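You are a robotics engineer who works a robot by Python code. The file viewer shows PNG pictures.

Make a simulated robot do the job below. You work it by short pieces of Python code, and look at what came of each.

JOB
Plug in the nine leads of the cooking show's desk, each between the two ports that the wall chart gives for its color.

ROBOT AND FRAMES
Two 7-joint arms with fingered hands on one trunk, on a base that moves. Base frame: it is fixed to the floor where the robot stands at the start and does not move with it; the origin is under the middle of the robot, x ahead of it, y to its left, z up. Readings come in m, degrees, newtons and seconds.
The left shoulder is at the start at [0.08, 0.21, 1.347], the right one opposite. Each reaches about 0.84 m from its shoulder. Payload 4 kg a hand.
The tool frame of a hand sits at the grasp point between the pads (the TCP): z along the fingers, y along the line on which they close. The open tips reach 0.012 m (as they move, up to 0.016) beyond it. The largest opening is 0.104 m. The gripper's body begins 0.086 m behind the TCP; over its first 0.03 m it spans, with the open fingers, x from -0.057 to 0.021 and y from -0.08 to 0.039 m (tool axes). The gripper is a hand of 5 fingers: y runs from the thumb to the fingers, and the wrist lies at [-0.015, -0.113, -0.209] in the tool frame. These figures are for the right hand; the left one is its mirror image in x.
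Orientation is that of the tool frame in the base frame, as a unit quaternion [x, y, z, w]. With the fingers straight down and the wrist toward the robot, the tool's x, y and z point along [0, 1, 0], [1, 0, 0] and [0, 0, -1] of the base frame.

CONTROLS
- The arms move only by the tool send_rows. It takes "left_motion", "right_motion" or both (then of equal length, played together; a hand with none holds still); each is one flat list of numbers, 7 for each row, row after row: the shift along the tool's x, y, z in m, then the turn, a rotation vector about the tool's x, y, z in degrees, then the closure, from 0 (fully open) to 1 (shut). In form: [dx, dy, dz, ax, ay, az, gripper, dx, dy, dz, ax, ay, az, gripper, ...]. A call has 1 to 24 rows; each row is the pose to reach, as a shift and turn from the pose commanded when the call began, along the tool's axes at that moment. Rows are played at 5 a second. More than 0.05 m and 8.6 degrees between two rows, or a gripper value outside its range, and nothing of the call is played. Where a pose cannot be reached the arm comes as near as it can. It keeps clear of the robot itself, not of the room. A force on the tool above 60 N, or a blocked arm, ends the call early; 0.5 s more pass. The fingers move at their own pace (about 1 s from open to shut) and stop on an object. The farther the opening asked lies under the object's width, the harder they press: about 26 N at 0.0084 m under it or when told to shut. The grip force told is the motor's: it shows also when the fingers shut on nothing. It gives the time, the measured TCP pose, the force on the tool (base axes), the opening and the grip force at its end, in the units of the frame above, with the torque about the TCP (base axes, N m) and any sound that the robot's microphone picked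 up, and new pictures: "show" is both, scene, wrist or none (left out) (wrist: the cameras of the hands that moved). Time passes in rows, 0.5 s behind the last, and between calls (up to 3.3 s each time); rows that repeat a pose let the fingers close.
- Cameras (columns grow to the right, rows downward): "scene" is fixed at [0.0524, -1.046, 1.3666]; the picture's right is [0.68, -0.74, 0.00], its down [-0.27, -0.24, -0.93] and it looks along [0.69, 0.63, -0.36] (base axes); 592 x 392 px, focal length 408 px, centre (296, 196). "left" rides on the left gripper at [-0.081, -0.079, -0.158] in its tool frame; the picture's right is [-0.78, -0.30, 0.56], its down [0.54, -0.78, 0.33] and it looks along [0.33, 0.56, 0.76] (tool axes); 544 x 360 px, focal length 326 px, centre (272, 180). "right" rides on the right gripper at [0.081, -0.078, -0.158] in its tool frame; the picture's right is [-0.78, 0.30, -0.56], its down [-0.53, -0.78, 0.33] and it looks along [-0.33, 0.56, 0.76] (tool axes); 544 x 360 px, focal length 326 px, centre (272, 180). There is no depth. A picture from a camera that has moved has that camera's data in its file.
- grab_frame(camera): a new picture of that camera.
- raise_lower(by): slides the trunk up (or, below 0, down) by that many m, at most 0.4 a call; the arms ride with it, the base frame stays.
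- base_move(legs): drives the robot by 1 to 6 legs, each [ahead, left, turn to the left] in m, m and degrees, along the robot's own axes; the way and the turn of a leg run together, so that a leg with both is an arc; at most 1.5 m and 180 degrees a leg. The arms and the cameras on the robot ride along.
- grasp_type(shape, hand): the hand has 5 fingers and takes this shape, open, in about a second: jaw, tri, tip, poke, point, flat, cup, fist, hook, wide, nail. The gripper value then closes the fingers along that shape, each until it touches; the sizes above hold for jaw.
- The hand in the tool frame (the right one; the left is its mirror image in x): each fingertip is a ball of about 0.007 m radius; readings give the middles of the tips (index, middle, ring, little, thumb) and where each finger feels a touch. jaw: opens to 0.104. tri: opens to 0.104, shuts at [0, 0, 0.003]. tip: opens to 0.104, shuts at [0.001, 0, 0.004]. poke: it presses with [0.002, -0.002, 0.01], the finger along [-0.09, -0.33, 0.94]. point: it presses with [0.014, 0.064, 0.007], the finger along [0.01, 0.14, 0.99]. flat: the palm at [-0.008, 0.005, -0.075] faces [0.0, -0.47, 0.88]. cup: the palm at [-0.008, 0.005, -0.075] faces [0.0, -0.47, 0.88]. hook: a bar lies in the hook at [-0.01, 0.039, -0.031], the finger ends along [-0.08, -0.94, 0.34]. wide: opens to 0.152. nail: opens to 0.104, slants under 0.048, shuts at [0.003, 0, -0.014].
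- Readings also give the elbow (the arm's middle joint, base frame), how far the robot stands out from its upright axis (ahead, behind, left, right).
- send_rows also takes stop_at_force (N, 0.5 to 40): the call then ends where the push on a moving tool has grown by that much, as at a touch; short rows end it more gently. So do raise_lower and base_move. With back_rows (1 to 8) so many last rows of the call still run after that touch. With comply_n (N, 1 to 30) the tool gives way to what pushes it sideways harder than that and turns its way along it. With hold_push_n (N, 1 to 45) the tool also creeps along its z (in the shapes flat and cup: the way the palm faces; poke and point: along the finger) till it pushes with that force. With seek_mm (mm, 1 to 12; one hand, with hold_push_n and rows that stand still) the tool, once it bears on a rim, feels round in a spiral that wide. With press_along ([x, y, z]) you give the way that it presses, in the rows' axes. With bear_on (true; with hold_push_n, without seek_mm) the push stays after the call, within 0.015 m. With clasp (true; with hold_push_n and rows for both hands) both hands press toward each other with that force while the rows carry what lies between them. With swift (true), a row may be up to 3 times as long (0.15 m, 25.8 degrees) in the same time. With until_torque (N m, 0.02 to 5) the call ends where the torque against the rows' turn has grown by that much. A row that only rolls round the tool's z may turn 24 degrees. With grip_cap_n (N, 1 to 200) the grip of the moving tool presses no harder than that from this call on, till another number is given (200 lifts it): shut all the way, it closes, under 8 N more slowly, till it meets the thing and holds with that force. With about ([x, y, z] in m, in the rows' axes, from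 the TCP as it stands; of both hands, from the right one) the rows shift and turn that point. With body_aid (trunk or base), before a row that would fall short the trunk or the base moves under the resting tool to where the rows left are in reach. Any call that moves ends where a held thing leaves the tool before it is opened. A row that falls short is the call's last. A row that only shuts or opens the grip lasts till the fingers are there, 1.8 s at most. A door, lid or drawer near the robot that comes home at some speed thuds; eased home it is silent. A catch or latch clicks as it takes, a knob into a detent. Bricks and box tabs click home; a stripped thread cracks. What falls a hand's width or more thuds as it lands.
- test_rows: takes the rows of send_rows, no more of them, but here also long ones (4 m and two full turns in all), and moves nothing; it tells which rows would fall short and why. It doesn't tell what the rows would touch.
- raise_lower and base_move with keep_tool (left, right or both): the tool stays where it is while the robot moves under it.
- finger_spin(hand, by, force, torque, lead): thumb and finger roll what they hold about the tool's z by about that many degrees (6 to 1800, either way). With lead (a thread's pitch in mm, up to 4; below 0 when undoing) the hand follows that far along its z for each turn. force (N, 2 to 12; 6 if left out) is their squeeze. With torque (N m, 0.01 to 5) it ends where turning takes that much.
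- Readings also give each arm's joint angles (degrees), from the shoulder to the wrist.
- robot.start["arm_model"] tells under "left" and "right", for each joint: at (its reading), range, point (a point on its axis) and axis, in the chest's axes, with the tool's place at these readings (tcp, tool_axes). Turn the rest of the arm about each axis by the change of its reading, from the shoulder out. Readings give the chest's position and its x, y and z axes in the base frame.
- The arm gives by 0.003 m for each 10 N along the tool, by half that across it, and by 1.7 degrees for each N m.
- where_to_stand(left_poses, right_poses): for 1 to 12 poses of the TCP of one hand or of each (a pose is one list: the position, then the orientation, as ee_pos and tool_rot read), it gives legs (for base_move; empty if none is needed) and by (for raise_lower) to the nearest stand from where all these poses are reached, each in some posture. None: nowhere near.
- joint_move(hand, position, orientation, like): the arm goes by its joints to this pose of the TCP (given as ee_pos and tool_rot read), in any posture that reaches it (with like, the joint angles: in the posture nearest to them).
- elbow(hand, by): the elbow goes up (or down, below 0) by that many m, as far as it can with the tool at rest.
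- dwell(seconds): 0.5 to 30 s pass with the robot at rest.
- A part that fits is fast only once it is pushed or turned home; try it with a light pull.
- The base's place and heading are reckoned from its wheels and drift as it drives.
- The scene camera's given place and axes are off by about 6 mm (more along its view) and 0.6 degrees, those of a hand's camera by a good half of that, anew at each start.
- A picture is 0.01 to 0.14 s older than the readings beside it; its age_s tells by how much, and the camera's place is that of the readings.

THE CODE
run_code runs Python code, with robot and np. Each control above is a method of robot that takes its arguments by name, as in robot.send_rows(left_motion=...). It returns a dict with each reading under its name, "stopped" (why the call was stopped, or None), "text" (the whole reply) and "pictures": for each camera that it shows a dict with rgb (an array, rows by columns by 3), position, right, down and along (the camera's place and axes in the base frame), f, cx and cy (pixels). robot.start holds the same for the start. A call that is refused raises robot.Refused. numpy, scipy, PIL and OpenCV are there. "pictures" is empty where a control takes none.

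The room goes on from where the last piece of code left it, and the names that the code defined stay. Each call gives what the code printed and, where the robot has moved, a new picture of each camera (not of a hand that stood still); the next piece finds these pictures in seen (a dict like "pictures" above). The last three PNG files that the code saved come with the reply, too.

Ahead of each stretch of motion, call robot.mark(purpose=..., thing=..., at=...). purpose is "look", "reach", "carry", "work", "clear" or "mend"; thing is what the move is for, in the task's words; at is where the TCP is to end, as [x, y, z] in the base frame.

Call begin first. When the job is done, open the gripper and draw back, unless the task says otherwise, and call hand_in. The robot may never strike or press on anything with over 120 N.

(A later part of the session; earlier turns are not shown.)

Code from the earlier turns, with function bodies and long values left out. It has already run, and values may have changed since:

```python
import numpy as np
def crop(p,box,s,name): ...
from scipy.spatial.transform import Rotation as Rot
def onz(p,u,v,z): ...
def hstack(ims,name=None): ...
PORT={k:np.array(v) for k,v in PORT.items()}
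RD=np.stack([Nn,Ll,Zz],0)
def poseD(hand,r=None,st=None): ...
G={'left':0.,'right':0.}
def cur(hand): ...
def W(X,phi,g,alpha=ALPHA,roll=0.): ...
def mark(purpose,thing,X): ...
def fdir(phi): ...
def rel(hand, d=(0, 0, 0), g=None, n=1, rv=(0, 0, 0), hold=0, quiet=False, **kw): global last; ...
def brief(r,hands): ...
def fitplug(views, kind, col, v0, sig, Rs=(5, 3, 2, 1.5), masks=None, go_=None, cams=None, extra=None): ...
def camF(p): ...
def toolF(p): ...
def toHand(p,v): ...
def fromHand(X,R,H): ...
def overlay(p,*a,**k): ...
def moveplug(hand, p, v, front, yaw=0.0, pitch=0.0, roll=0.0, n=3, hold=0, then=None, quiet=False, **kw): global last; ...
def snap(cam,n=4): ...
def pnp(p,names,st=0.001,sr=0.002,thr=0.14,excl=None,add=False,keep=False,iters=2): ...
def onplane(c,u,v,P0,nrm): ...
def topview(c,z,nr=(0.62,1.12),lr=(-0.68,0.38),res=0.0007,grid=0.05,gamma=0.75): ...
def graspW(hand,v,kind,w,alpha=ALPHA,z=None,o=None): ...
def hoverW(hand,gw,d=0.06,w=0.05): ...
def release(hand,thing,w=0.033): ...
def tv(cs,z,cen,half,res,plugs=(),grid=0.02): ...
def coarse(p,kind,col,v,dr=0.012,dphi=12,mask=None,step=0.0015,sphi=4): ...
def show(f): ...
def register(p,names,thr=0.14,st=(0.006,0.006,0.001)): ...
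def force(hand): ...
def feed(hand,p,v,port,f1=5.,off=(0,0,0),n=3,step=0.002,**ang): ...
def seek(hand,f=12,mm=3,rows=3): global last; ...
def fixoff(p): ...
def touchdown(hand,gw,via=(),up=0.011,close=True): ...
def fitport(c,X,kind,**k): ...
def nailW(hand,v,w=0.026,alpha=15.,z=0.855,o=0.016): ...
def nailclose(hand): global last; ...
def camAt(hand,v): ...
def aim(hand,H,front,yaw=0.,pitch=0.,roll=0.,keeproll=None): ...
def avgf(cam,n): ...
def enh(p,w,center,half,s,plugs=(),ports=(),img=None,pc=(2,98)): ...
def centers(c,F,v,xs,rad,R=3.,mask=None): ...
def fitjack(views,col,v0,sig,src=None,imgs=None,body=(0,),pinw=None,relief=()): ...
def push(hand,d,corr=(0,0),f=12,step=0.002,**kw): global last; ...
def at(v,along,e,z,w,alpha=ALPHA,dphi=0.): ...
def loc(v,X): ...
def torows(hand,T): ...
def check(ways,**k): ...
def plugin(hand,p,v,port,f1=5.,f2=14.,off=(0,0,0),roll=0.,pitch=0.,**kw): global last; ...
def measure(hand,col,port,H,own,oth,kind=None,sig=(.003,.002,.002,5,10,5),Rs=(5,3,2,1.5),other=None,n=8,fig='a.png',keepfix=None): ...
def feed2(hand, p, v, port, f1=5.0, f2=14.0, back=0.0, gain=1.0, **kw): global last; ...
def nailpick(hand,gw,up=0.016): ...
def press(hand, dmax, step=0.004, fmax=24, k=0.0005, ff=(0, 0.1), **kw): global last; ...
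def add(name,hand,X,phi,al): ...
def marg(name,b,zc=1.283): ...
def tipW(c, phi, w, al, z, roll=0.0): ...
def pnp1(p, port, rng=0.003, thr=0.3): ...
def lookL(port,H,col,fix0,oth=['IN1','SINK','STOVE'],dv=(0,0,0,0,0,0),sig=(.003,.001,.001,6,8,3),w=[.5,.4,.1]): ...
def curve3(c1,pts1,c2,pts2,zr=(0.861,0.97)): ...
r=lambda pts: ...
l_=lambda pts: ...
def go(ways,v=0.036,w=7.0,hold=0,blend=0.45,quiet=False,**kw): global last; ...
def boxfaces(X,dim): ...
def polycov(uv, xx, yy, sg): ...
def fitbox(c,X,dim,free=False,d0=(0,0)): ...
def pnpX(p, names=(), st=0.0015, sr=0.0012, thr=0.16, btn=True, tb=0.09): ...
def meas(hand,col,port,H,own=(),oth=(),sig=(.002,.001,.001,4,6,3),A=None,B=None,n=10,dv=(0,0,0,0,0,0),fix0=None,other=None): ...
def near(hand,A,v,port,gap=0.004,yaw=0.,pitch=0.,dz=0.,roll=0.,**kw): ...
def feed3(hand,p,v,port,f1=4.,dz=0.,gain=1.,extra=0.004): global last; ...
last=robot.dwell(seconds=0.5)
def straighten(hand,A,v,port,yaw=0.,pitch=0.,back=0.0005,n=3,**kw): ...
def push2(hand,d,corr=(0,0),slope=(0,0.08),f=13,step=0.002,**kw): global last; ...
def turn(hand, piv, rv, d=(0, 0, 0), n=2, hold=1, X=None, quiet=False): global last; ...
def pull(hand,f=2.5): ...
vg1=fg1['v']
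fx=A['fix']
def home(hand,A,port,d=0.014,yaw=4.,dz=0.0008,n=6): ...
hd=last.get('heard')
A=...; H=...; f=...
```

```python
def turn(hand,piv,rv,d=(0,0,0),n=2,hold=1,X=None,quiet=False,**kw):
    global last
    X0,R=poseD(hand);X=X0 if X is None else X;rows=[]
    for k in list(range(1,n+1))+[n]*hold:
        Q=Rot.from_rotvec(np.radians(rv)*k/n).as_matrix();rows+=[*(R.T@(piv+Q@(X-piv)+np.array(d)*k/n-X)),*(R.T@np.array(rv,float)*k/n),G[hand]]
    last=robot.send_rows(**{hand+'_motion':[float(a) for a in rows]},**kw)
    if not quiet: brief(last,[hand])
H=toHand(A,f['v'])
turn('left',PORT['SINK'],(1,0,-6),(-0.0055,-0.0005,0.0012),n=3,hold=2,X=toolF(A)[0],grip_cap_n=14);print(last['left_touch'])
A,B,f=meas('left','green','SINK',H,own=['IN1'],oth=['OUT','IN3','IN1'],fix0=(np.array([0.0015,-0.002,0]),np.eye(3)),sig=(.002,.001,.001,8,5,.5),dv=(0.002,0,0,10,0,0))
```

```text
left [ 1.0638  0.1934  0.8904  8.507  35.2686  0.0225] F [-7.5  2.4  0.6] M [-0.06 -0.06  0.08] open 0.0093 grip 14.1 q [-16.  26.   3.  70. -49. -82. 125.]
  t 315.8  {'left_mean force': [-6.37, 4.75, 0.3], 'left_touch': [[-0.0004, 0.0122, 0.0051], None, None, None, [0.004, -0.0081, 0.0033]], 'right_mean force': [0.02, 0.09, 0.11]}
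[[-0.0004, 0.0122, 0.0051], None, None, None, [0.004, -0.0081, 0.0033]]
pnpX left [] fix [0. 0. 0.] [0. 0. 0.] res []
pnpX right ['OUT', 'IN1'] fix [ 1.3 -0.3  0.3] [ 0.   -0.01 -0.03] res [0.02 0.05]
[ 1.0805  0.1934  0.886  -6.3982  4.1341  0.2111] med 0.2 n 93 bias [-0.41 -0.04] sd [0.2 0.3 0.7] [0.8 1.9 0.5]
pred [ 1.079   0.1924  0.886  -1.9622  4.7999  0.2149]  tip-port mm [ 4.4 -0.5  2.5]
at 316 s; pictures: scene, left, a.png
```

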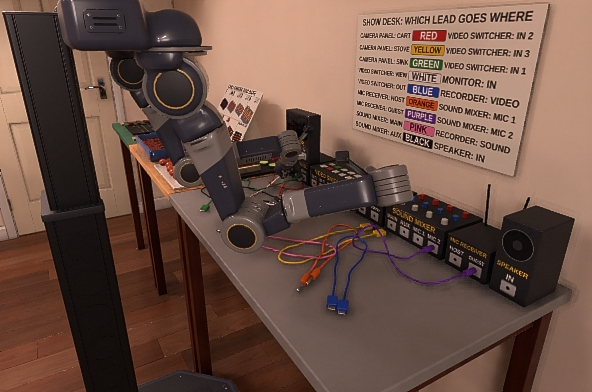

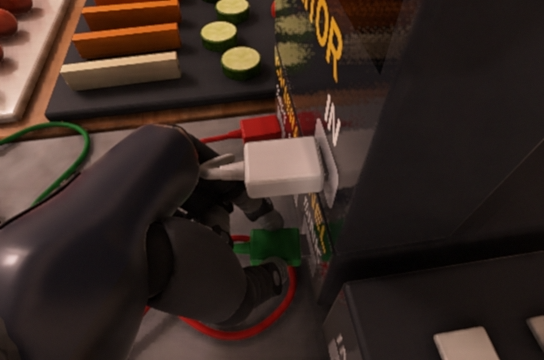

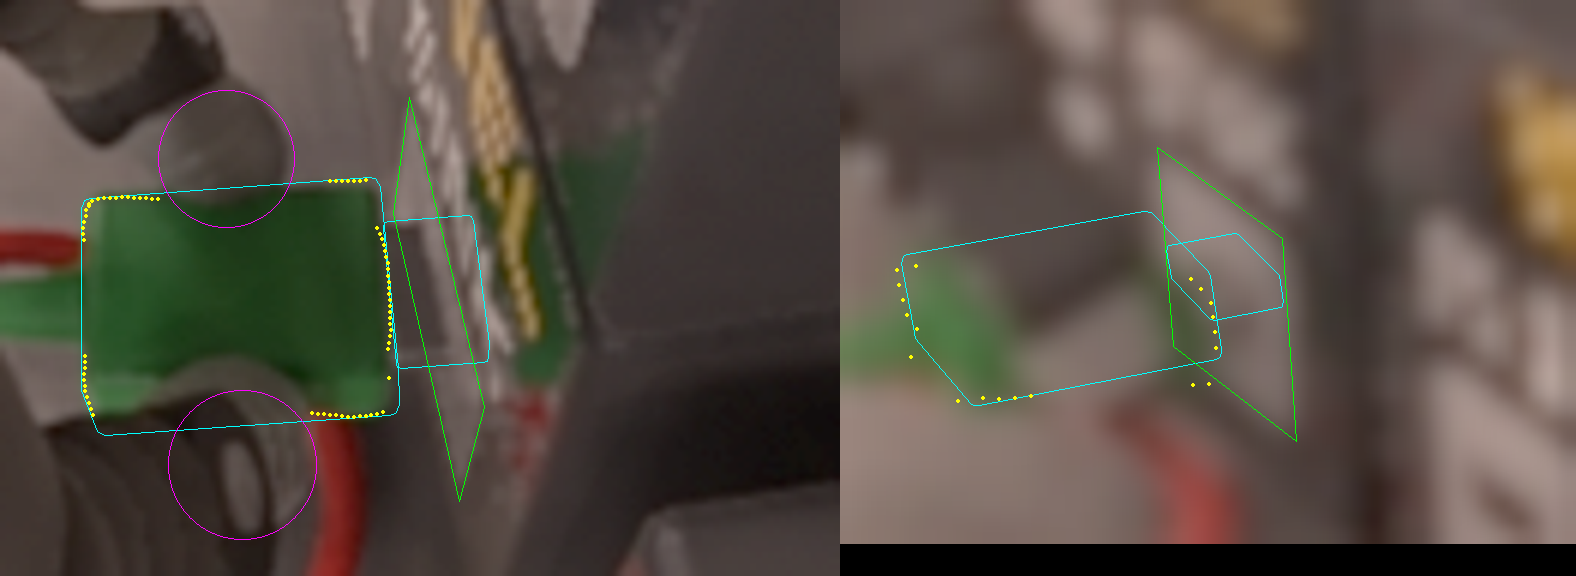

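```python
H=toHand(A,f['v'])
turn('left',PORT['SINK'],(0,0,-3),(-0.0065,0.0005,0.0),n=3,hold=2,X=toolF(A)[0]);print(last['left_touch'])
A,B,f=meas('left','green','SINK',H,own=['IN1'],oth=['OUT','IN3','IN1'],fix0=(np.array([0.0015,-0.002,-0.0005]),np.eye(3)),sig=(.002,.001,.001,8,5,.5),dv=(0.002,0,0,10,0,0))
hstack([enh(A,[.3,.4,.3],PORT['SINK']-[0.008,0,0],(36,36),10),enh(A,[.3,.4,.3],PORT['SINK']-[0.008,0,0],(36,36),10,plugs=[('h',f['v'])],ports=['SINK'])],'b.png')
```

```text
left [ 1.0598  0.1942  0.889   5.3016 35.4622  0.2167] F [-1.   2.4 -1.7] M [ 0.01 -0.01  0.05] open 0.0087 grip 13.5 q [-16.  24.   3.  73. -48. -80. 122.]
  t 316.9  {'left_mean force': [0.05, 2.66, -1.21], 'left_touch': [[-0.0019, 0.01, 0.0046], None, None, None, [0.0016, -0.009, 0.0037]], 'right_mean force': [0.52, 0.57, -0.36]}
[[-0.0019, 0.01, 0.0046], None, None, None, [0.0016, -0.009, 0.0037]]
pnpX left [] fix [0. 0. 0.] [0. 0. 0.] res []
pnpX right ['OUT', 'IN1'] fix [ 0.7  0.3 -0.6] [-0.01 -0.   -0.03] res [0.09 0.13]
[ 1.0791  0.192   0.8849 -3.4118  2.0849  0.523 ] med 0.23 n 95 bias [-0.77 -0.06] sd [0.2 0.4 0.8] [0.9 1.9 0.5]
pred [1.0791 0.1915 0.8855 0.3113 4.4192 0.5089]  tip-port mm [ 3.1 -1.4  1. ]
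at 317 s; pictures: scene, left, a.png, b.png
```

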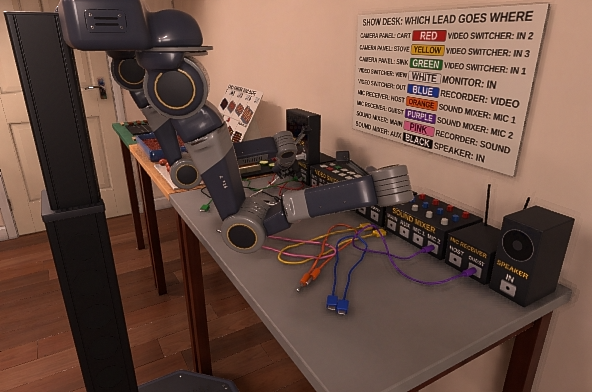

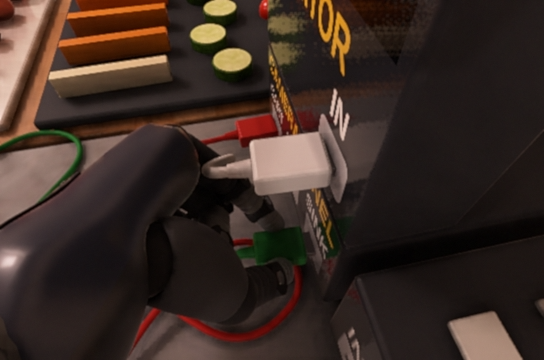

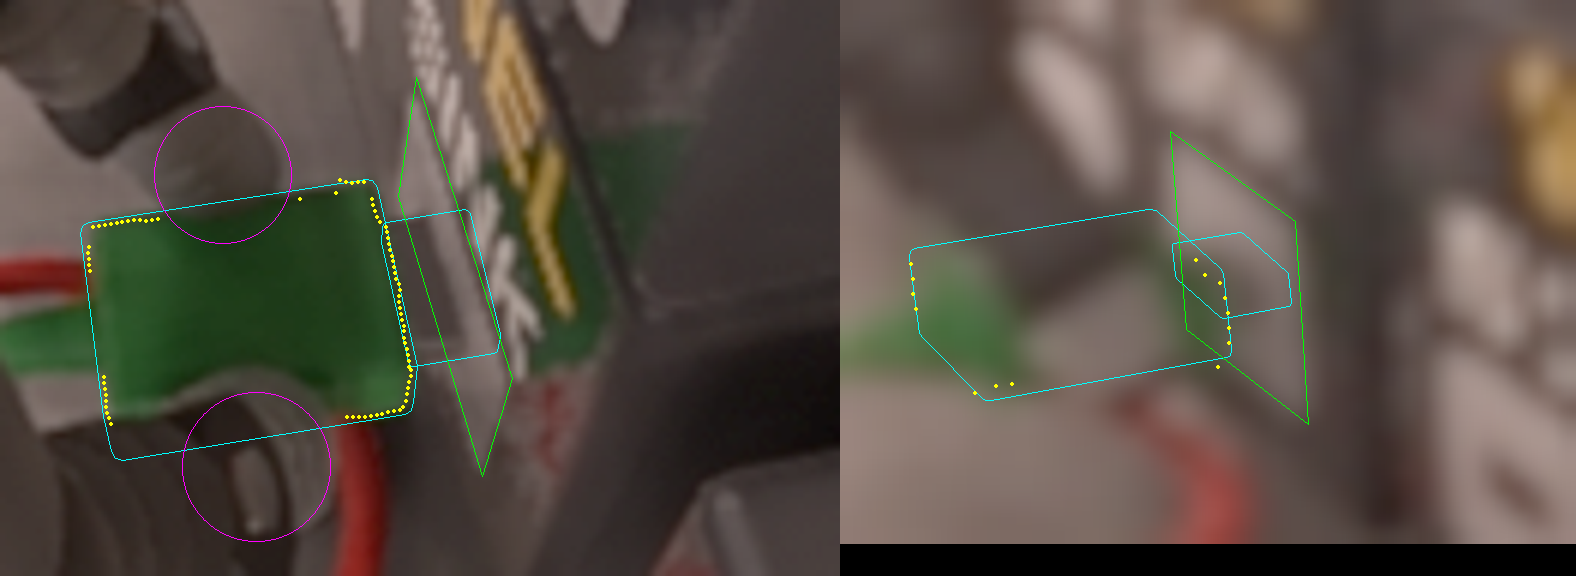

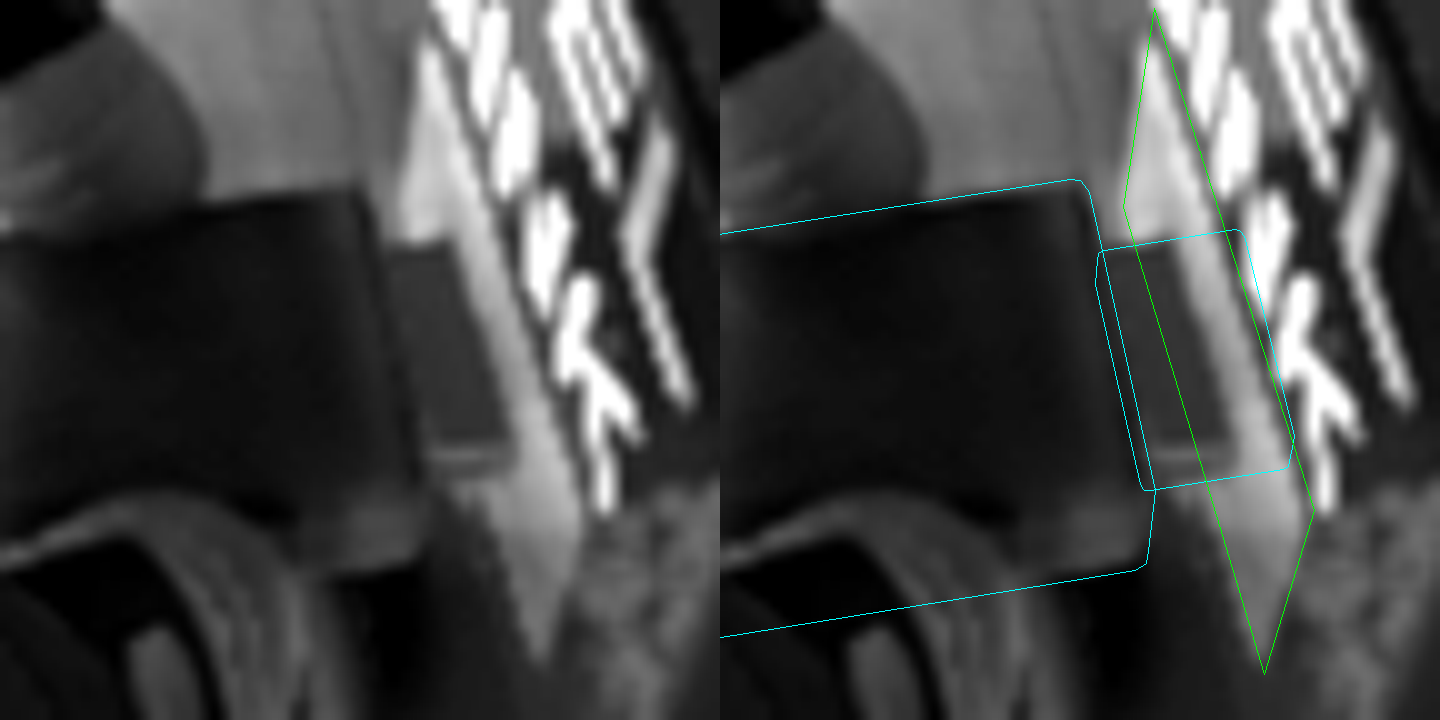

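```python
H=toHand(A,f['v']);X=toolF(A)[0]
turn('left',X,(0,0,6),(0.0003,0.0002,-0.0007),n=3,hold=2,X=X);print(last['left_touch'],RD@last['left_mean force'])
A,B,f=meas('left','green','SINK',H,own=['IN1'],oth=['OUT','IN3','IN1'],fix0=(np.array([0.0015,-0.002,-0.0005]),np.eye(3)),sig=(.002,.001,.001,5,5,.5))
```

```text
left [ 1.0598  0.191   0.8909 11.0889 35.301   0.169 ] F [-1.7  0.2  0.2] M [-0.06 -0.05  0.  ] open 0.0075 grip 6.1 q [-17.  27.   3.  69. -50. -84. 127.]
  t 318.4  {'left_mean force': [-0.17, 0.9, -1.12], 'left_touch': [[-0.0018, 0.009, 0.0056], None, None, None, [0.0025, -0.0127, 0.0044]], 'right_mean force': [0.04, 0.05, 0.2]}
[[-0.0018, 0.009, 0.0056], None, None, None, [0.0025, -0.0127, 0.0044]] [-0.4172  0.8154 -1.12  ]
pnpX left [] fix [0. 0. 0.] [0. 0. 0.] res []
pnpX right ['OUT', 'IN1'] fix [ 0.7  0.  -0.4] [-0.01 -0.   -0.03] res [0.07 0.1 ]
[1.0794 0.1917 0.8841 5.4913 0.727  0.4284] med 0.2 n 92 bias [-0.51 -0.06] sd [0.1 0.3 0.8] [0.6 1.6 0.5]
pred [1.079  0.1923 0.8854 2.282  1.9469 0.4557]  tip-port mm [ 3.3 -0.3  0.1]
at 318 s; pictures: scene, left, a.png
```

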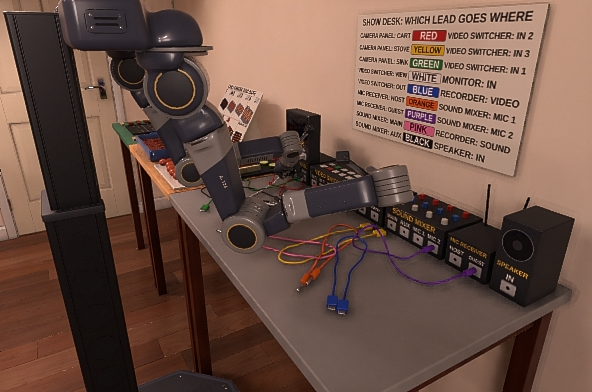

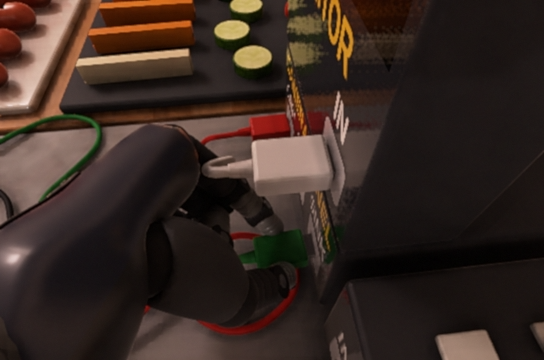

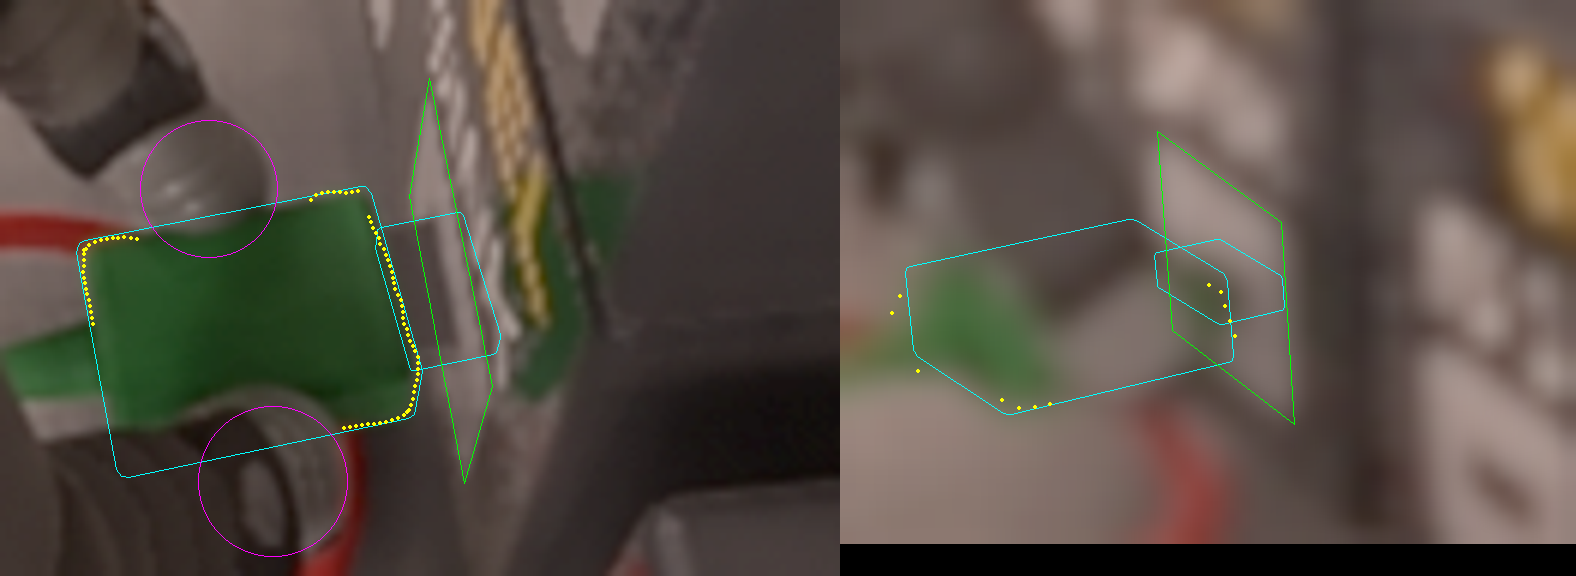

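```python
H=toHand(A,f['v'])
hd=press('left',0.016,step=0.004,fmax=14,k=0.0003,ff=(0.08,0.03),grip_cap_n=18);print(hd,last['left_touch'],last['left_grip_force'])
if not hd: A,B,f=meas('left','green','SINK',H,own=['IN1'],oth=['OUT','IN3','IN1'],fix0=(np.array([0.0015,-0.002,-0.0005]),np.eye(3)),sig=(.003,.001,.001,6,5,.5),dv=(-0.002,0,0,-5,0,0))
```

```text
s 4 corr [0.4 0.2] went [ 2.8  1.5 -0.9] F [-8.1  0.1  0.2] M [-0.06 -0.04  0.07] 0.0083 None None
  s 8 corr [0.3 0.2] went [5.  2.6 0.6] F [-10.6  -0.    1.1] M [-0.06 -0.04  0.01] 0.0076 None None
  s 12 corr [0.3 0.4] went [6.6 4.3 1.7] F [-14.3   1.2   0.9] M [-0.06 -0.05  0.03] 0.0075 None None
None [[0.0015, 0.0096, 0.005], None, None, None, [0.0065, -0.0096, 0.0029]] 17.4
pnpX left [] fix [0. 0. 0.] [0. 0. 0.] res []
pnpX right ['OUT', 'IN1'] fix [1.  0.2 0.8] [ 0.02 -0.02 -0.03] res [0.06 0.12]
[ 1.082   0.1935  0.8839 -1.0622 -2.4901  0.3128] med 0.26 n 100 bias [-0.59  0.12] sd [0.1 0.3 0.8] [0.6 1.6 0.5]
pred [1.0846 0.195  0.8857 0.8042 0.4526 0.3079]  tip-port mm [ 6.   0.5 -0.7]
at 320 s; pictures: scene, left, a.png
```

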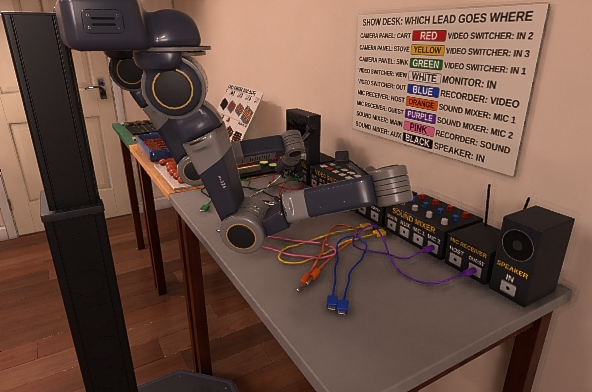

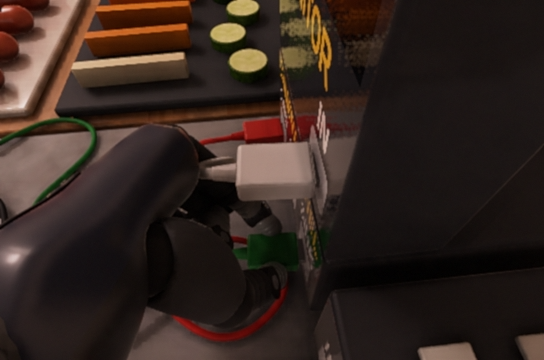

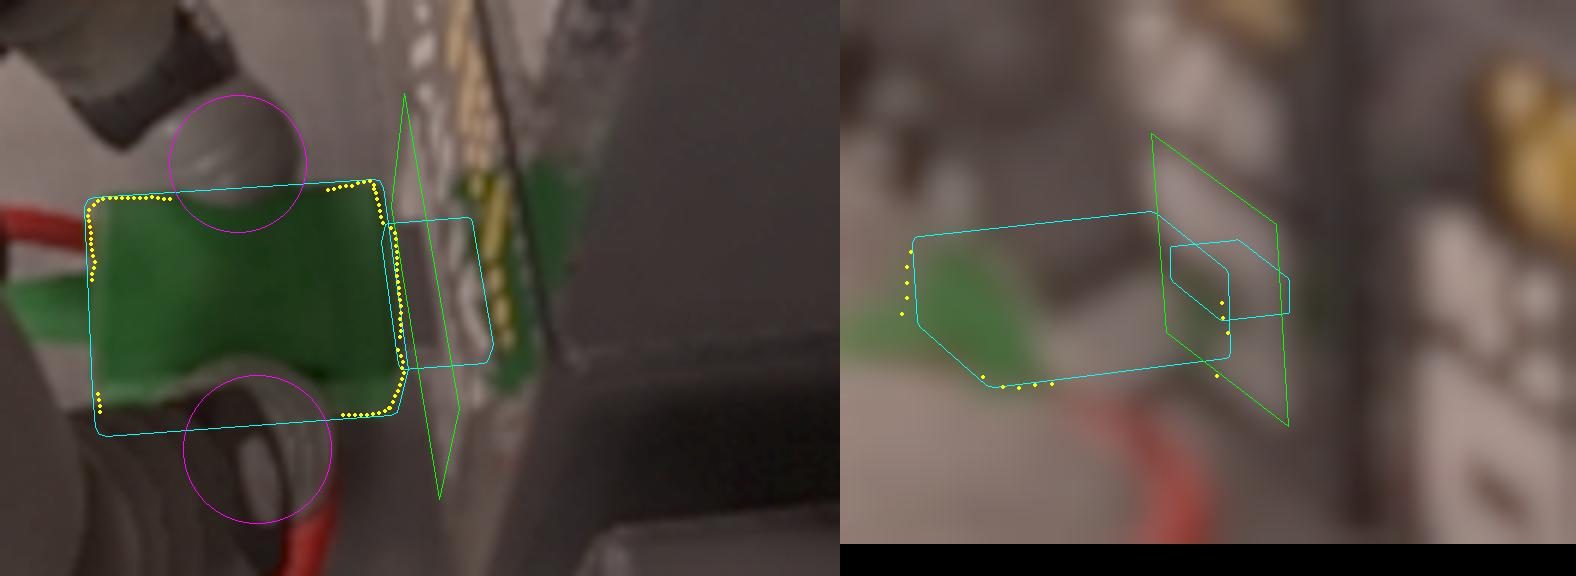

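```python
H=toHand(A,f['v'])
hd=press('left',0.009,step=0.003,fmax=19,k=0.0002,ff=(0,0),grip_cap_n=22);print(hd,last['left_touch'],last['left_grip_force'])
if not hd: A,B,f=meas('left','green','SINK',H,own=['IN1'],oth=['OUT','IN3','IN1'],fix0=(np.array([0.0015,-0.002,-0.0005]),np.eye(3)),sig=(.003,.001,.001,6,5,.5),dv=(-0.001,0,0,-2,0,0))
```

```text
s 3 corr [0.2 0.2] went [ 2.  -0.5 -0.4] F [-17.3   1.    2.7] M [-0.13 -0.02  0.09] 0.0068 None None
  s 6 corr [0.2 0.5] went [2.9 0.3 0.3] F [-18.9   0.1   2.1] M [-0.16 -0.1   0.1 ] 0.0066 None None
  s 9 corr [0.  0.4] went [5.6 0.2 0.1] F [-23.3  -0.9   2.1] M [-0.24 -0.17  0.12] 0.0065 None None
None [[0.0011, 0.0096, 0.0056], None, None, None, [0.0097, -0.0096, 0.002]] 22.1
pnpX left [] fix [0. 0. 0.] [0. 0. 0.] res []
pnpX right ['OUT', 'IN1'] fix [ 1.4  0.2 -0. ] [-0.01 -0.01 -0.02] res [0.07 0.1 ]
[ 1.0823  0.1916  0.8858 -4.4059  1.1865  0.1656] med 0.2 n 92 bias [-0.26 -0.07] sd [0.2 0.3 0.8] [0.8 2.6 0.5]
pred [ 1.0841  0.1923  0.8847 -2.7067 -2.6733  0.1769]  tip-port mm [ 6.2 -2.   1.8]
at 322 s; pictures: scene, left, a.png
```

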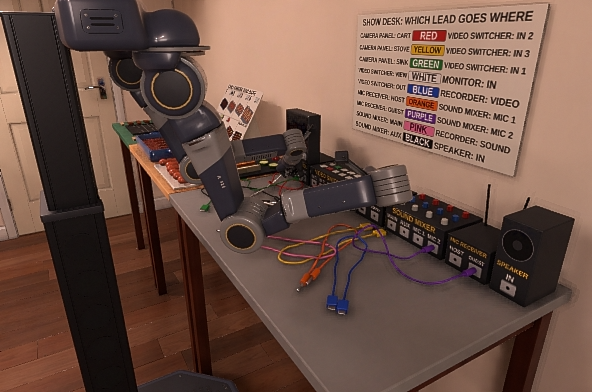

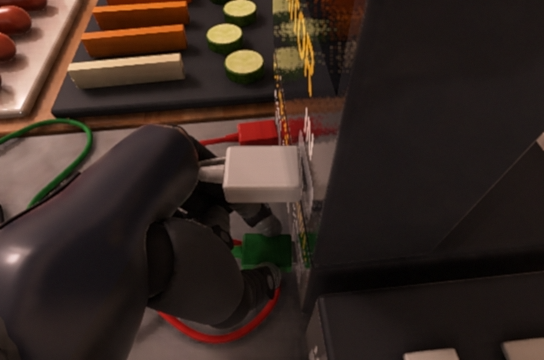

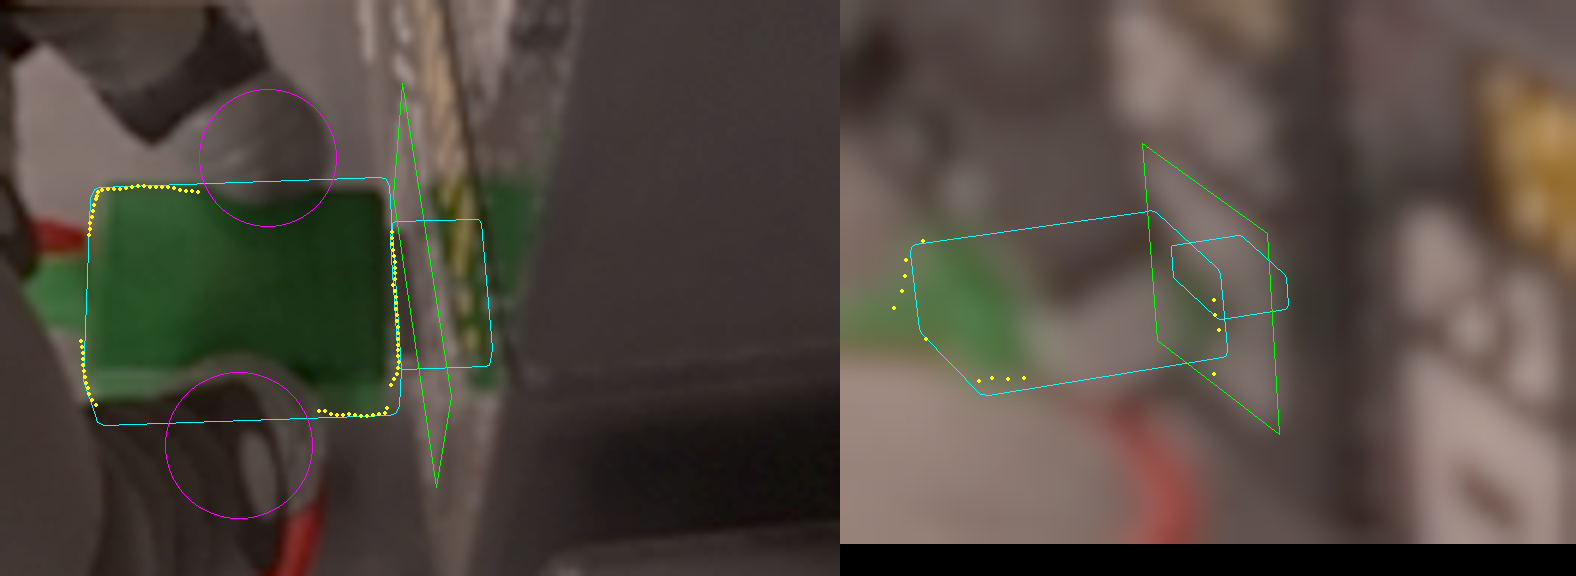

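```python
H=toHand(A,f['v'])
turn('left',PORT['SINK'],(-8,0,1),(-0.003,0,0.0003),n=3,X=toolF(A)[0]);hd=last.get('heard');print(hd,last['left_touch'])
if not hd: A,B,f=meas('left','green','SINK',H,own=['IN1'],oth=['OUT','IN3','IN1'],fix0=(np.array([0.0015,-0.002,-0.0005]),np.eye(3)),sig=(.003,.001,.001,6,5,.5),dv=(0.001,0,0,0,0,8))
```

```text
left [ 1.0724  0.1973  0.8937 12.9101 33.7332 -7.3078] F [-18.    0.5   2.5] M [ 0.1  -0.06  0.17] open 0.0059 grip 22.1 q [-15.  30.   6.  68. -43. -83. 125.]
  t 322.7  {'left_touch': [[0.0007, 0.0095, 0.0041], None, None, None, [0.0099, -0.0096, 0.0014]]}
None [[0.0007, 0.0095, 0.0041], None, None, None, [0.0099, -0.0096, 0.0014]]
pnpX left [] fix [0. 0. 0.] [0. 0. 0.] res []
pnpX right ['OUT', 'IN1'] fix [0.9 0.8 0.4] [ 0.01 -0.01 -0.03] res [0.1  0.14]
[ 1.0828  0.192   0.8868 -6.0268  3.7845  0.7021] med 0.2 n 79 bias [-0.34 -0.25] sd [0.2 0.2 0.7] [0.8 3.5 0.5]
pred [ 1.0843  0.1927  0.8862 -3.2694  2.0183  0.7138]  tip-port mm [ 6.7 -1.8  3.2]
at 323 s; pictures: scene, left, a.png
```

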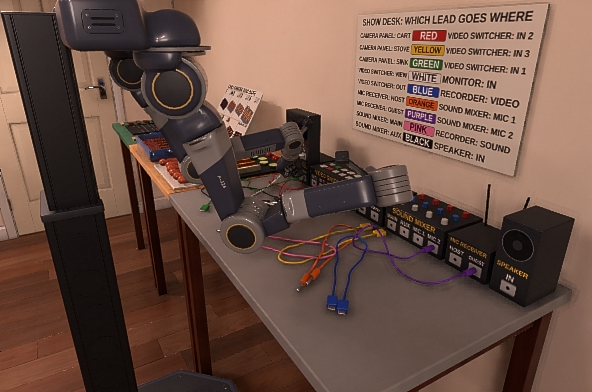

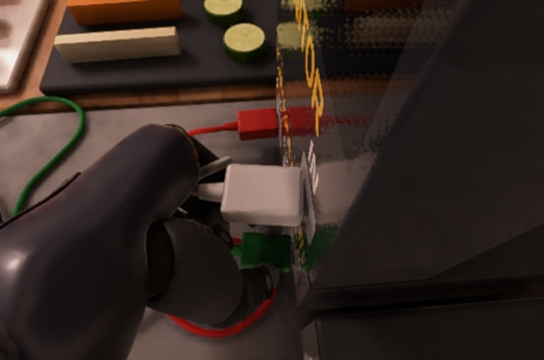

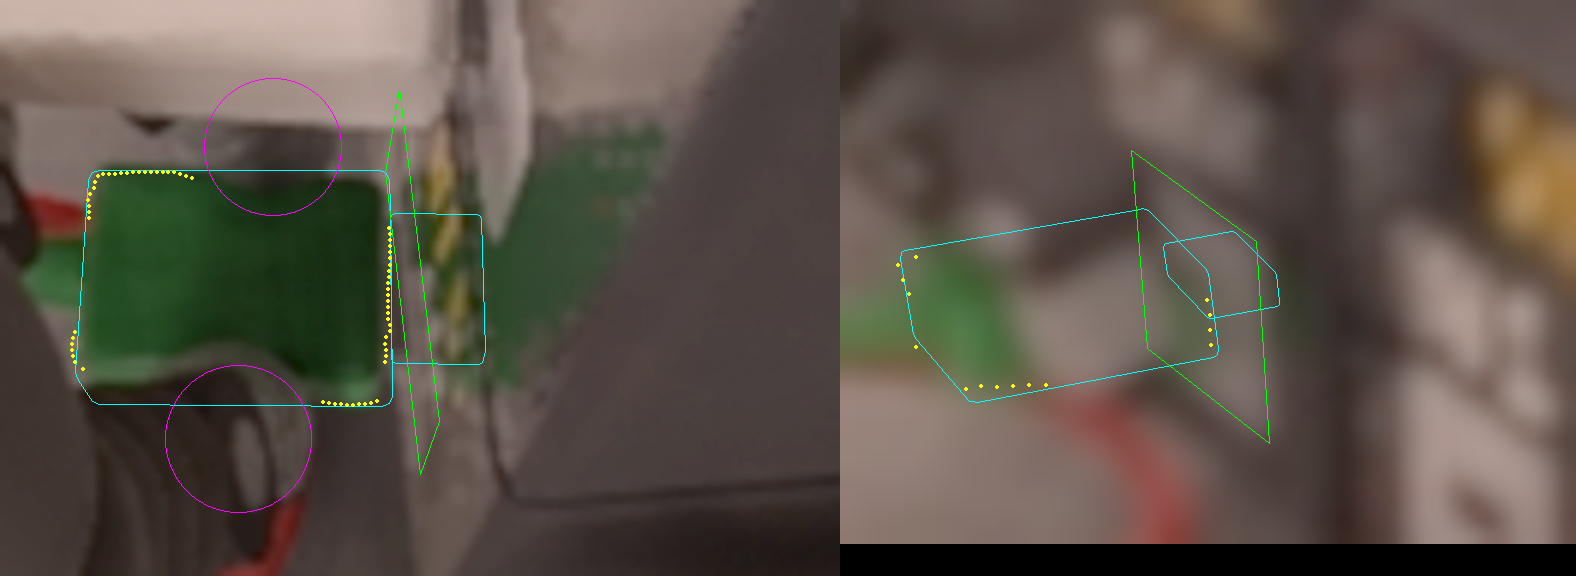

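```python
H=toHand(A,f['v'])
turn('left',PORT['SINK'],(2.5,0,-3),(0.0005,-0.0045,0.0007),n=3,X=toolF(A)[0]);hd=last.get('heard');print(hd,last['left_touch'])
if not hd: A,B,f=meas('left','green','SINK',H,own=['IN1'],oth=['OUT','IN3','IN1'],fix0=(np.array([0.0015,-0.002,-0.0005]),np.eye(3)),sig=(.003,.001,.001,6,5,.5),dv=(0.0,0.002,0,4,0,-2.5))
```

```text
left [ 1.0719  0.1958  0.8932 10.0595 33.785  -5.2442] F [-15.4   4.3   1.9] M [-0.03 -0.06  0.17] open 0.0058 grip 22.0 q [-15.  29.   5.  69. -44. -82. 123.]
  t 323.6  {'left_touch': [[0.0003, 0.0098, 0.0048], None, None, None, [0.0096, -0.0079, 0.0024]], 'heard': 'snap'}
snap [[0.0003, 0.0098, 0.0048], None, None, None, [0.0096, -0.0079, 0.0024]]
at 324 s; pictures: scene
```

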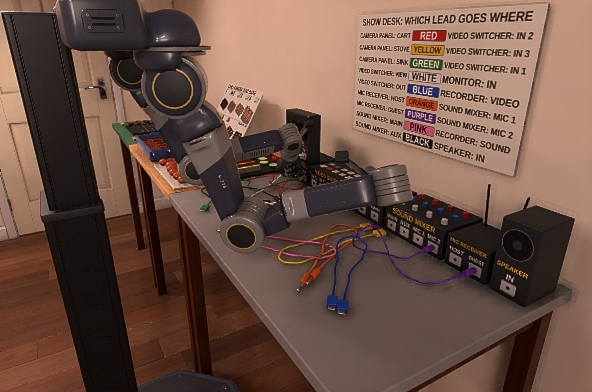

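```python
def pull(hand,f=2.5):
    Fv=force(hand);F=-Fv[0];n0=poseD(hand)[0][0]
    rel(hand,(-min(0.019,0.00072*(max(F,0)+5)),*(Fv[1:]*0.0005)),n=6,quiet=True,stop_at_force=f)
    m=force(hand);print('pull from',round(-F,1),'to',np.round(m,1),'moved mm',round((poseD(hand)[0][0]-n0)*1e3,1),'stopped' if last['stopped'] else 'not stopped',last.get('heard'))
    return (bool(last['stopped']) or m[0]>1.8) and not last.get('heard')
ok=pull('left');print(ok)
if ok:
    release('left','green lead plug in SINK',0.031);brief(last,['left'])
```

```text
pull from -15.4 to [-4.2  3.7 -0.9] moved mm -1.3 stopped None
True
left [ 1.0693  0.1949  0.8944 10.0686 34.1167 -4.7515] F [-1.3 -1.   0.4] M [ 0.1  -0.08  0.02] open 0.0358 grip 0.2 q [-15.  28.   5.  70. -45. -83. 123.]
  t 326.9  {'left_mean force': [-1.61, -0.21, -0.46], 'right_mean force': [0.14, -0.15, -0.03]}
at 327 s; pictures: scene, left
```

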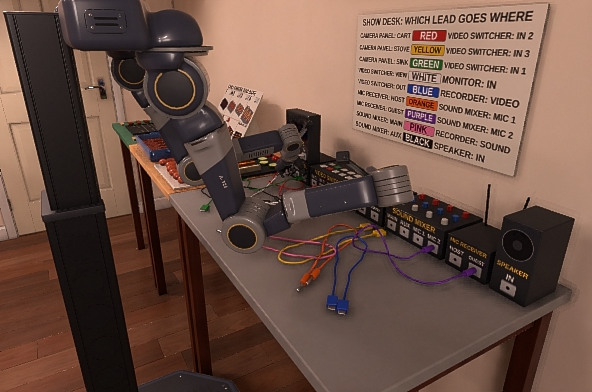

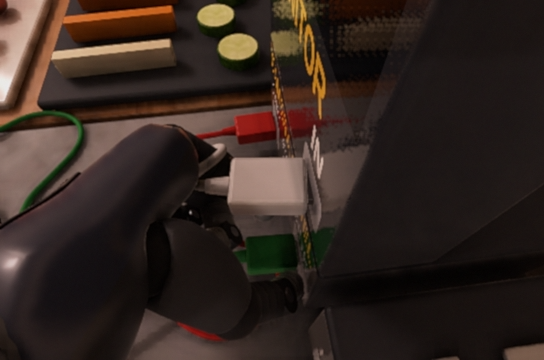

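```python
g=G['left'];c0=cur('left')
w1=W([1.043,0.194,0.897],4,g,35,-2);w2=W([1.03,0.165,0.93],1,g,35);w3=W([0.995,0.125,0.95],-3,g,35)
go({'left':[w1,w2,w3]},v=0.006,stop_at_force=4)
L59=snap('left',6);R59=snap('right',6)
crop(L59,(0,0,544,360),2.5,'a.png');crop(R59,(0,40,300,260),4.5,'b.png')
```

```text
left [ 0.9958  0.123   0.9495 -3.9515 35.2917 -0.6277] F [-0.1 -0.3  0. ] M [ 0.01 -0.01 -0.02] open 0.0312 grip 0.1 q [-24.  16.  -1.  96. -46. -92. 114.]
  t 332.8
at 333 s; pictures: scene, left, a.png, b.png
```

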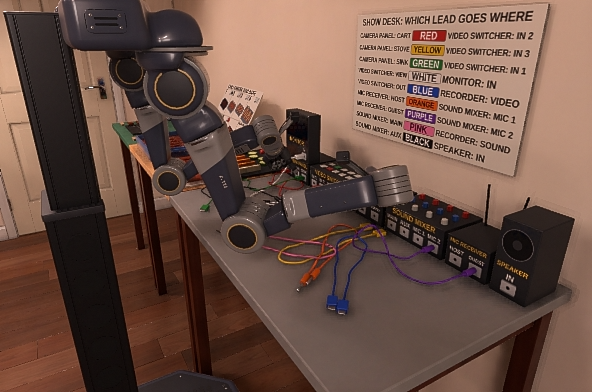

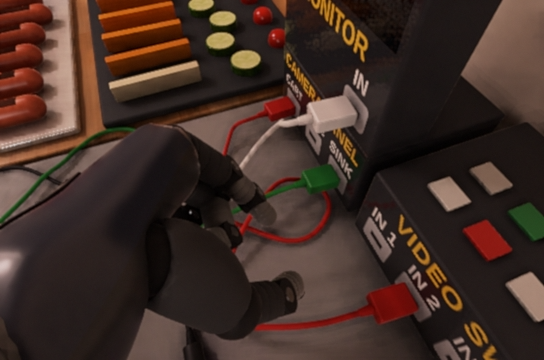

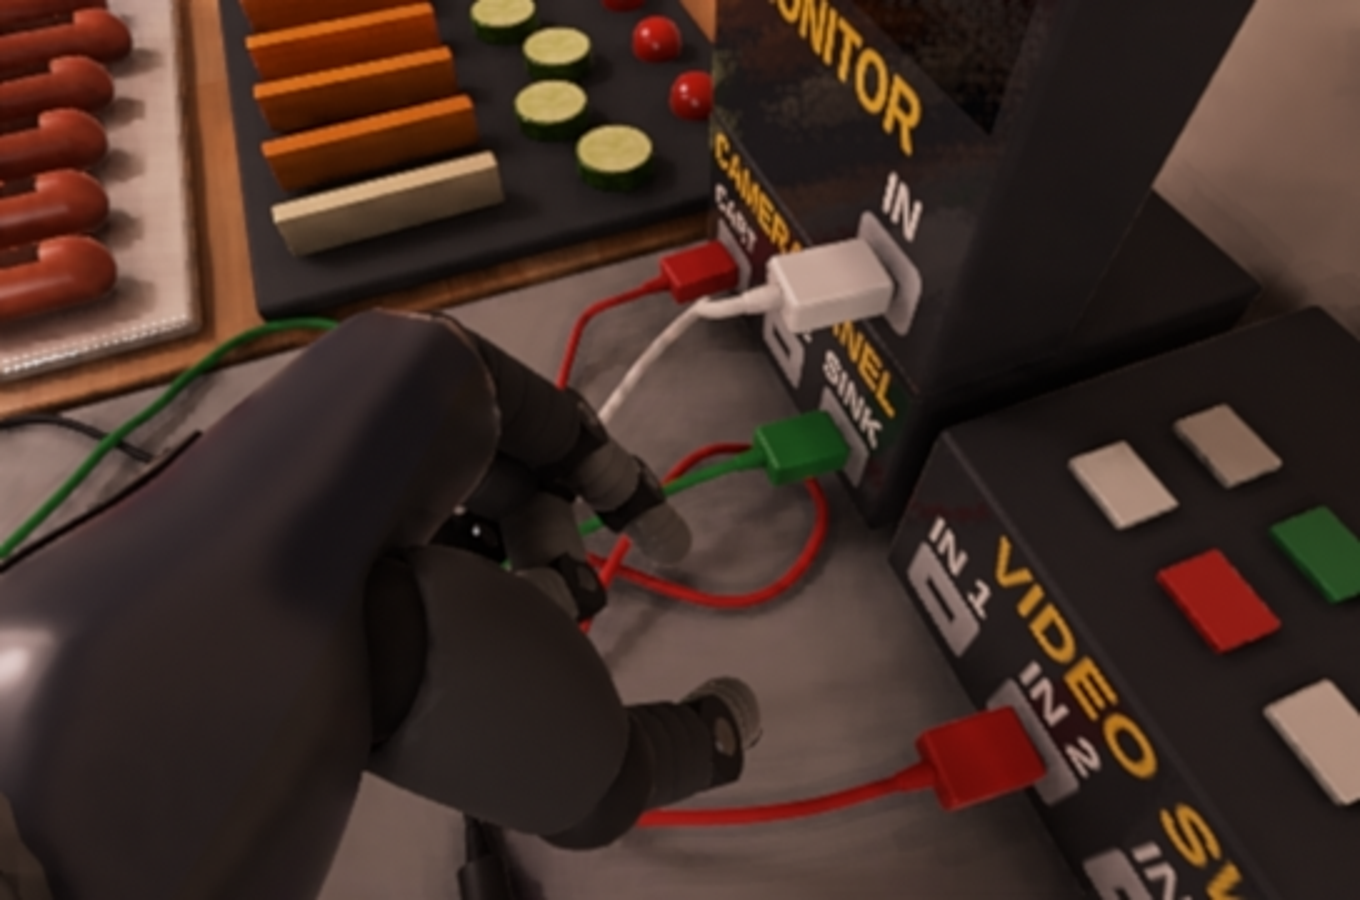

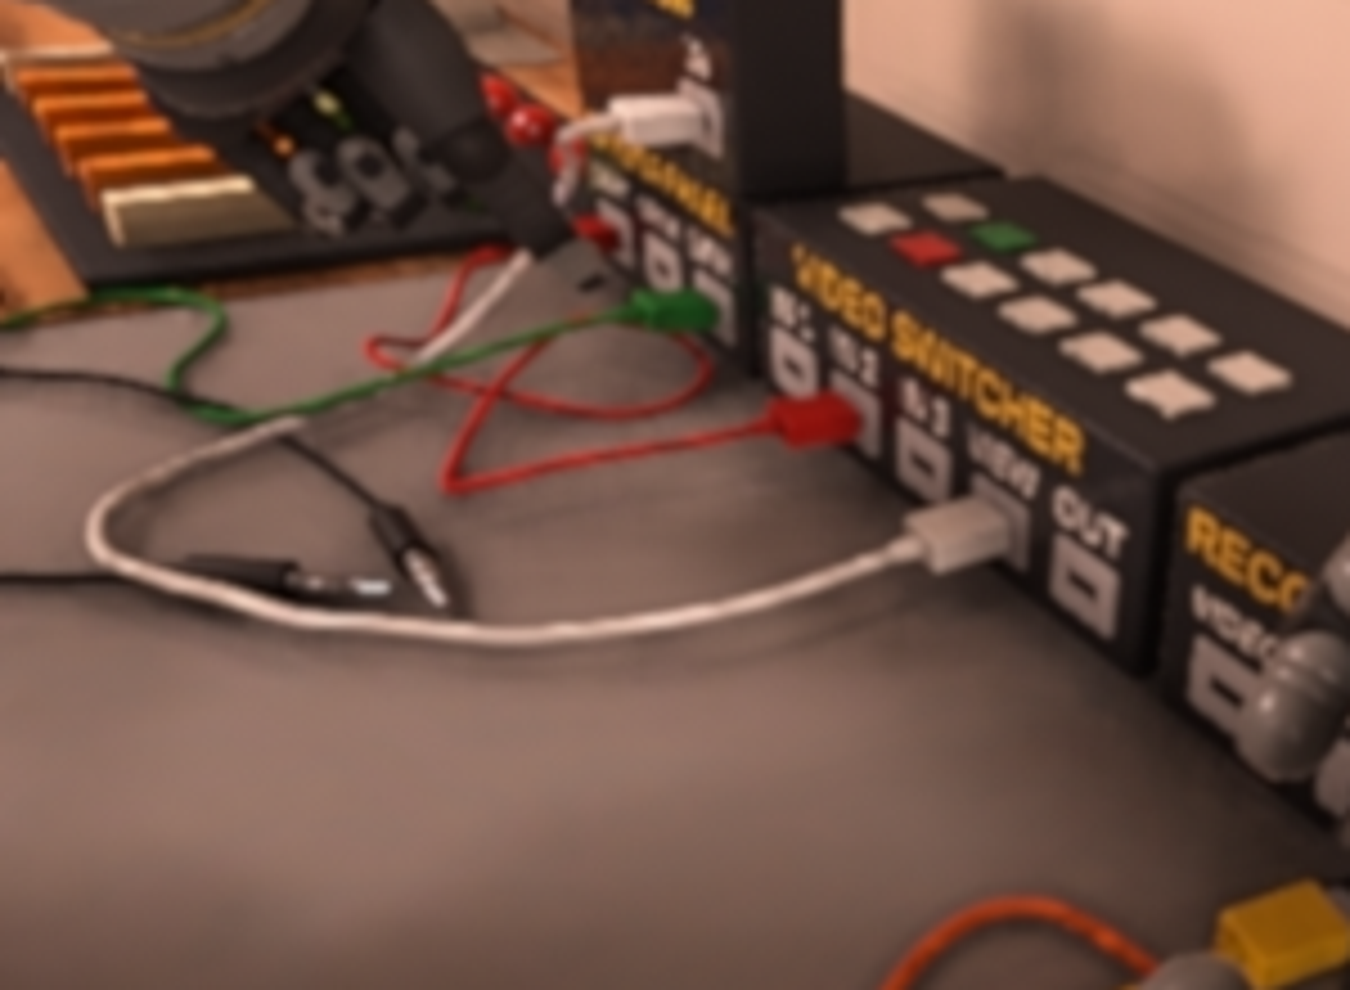

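```python
S59=snap('scene',6);print(onz(camF(S59),205.5,207.5,0.867),vg1)
g=G['left']
gw=tipW(vg1[:3]-0.019*fdir(vg1[3]),vg1[3],0.031,32,0.8728);gw[6]=g
hv=hoverW('left',gw,0.06,0.031);hv[6]=g
ways={'left':[W([0.85,0.14,0.985],-65,g,33),hv]}
mark('reach','green lead, second plug',gw)
if check({'left':ways['left']+[gw]}): go(ways,hold=1)
L60=snap('left',8);pnpX(L60,['OUT','IN3','IN1','VIDEO','SOUND','MAIN'],btn=False)
v=coarse(L60,'h','green',vg1,dr=0.015,dphi=16)
fg1=fitplug([L60],'h','green',v,[.002,.002,.0002,4,.5,.5]);show(fg1)
overlay(L60,[('h',fg1['v'])],center=v[:3],half=(80,60),s=6).save('a.png')
```

```text
[0.6997 0.145  0.867 ] [   0.6953    0.1383    0.8666 -137.3121   -0.0347    0.0173]
23 rows: ['every row is in reach']
left [   0.6961    0.1753    0.9284 -137.3626   32.2372   -0.1102] F [ 0.9  0.1 -0.2] M [-0.01  0.02  0.  ] open 0.0312 grip 0.1 q [ -44.  -26.   74.  112.   74. -109.  -44.]
  t 338.3  
pnpX left ['IN3'] fix [0.3 0.2 0.4] [-0.   -0.01  0.01] res [0.01]
[   0.6901    0.1334    0.8666 -126.764    -0.0003    0.0411] med 0.08 n 104 bias [-0.63] sd [0.1 0.1 0.2] [0.7 0.5 0.5]
at 338 s; pictures: scene, left, a.png
```

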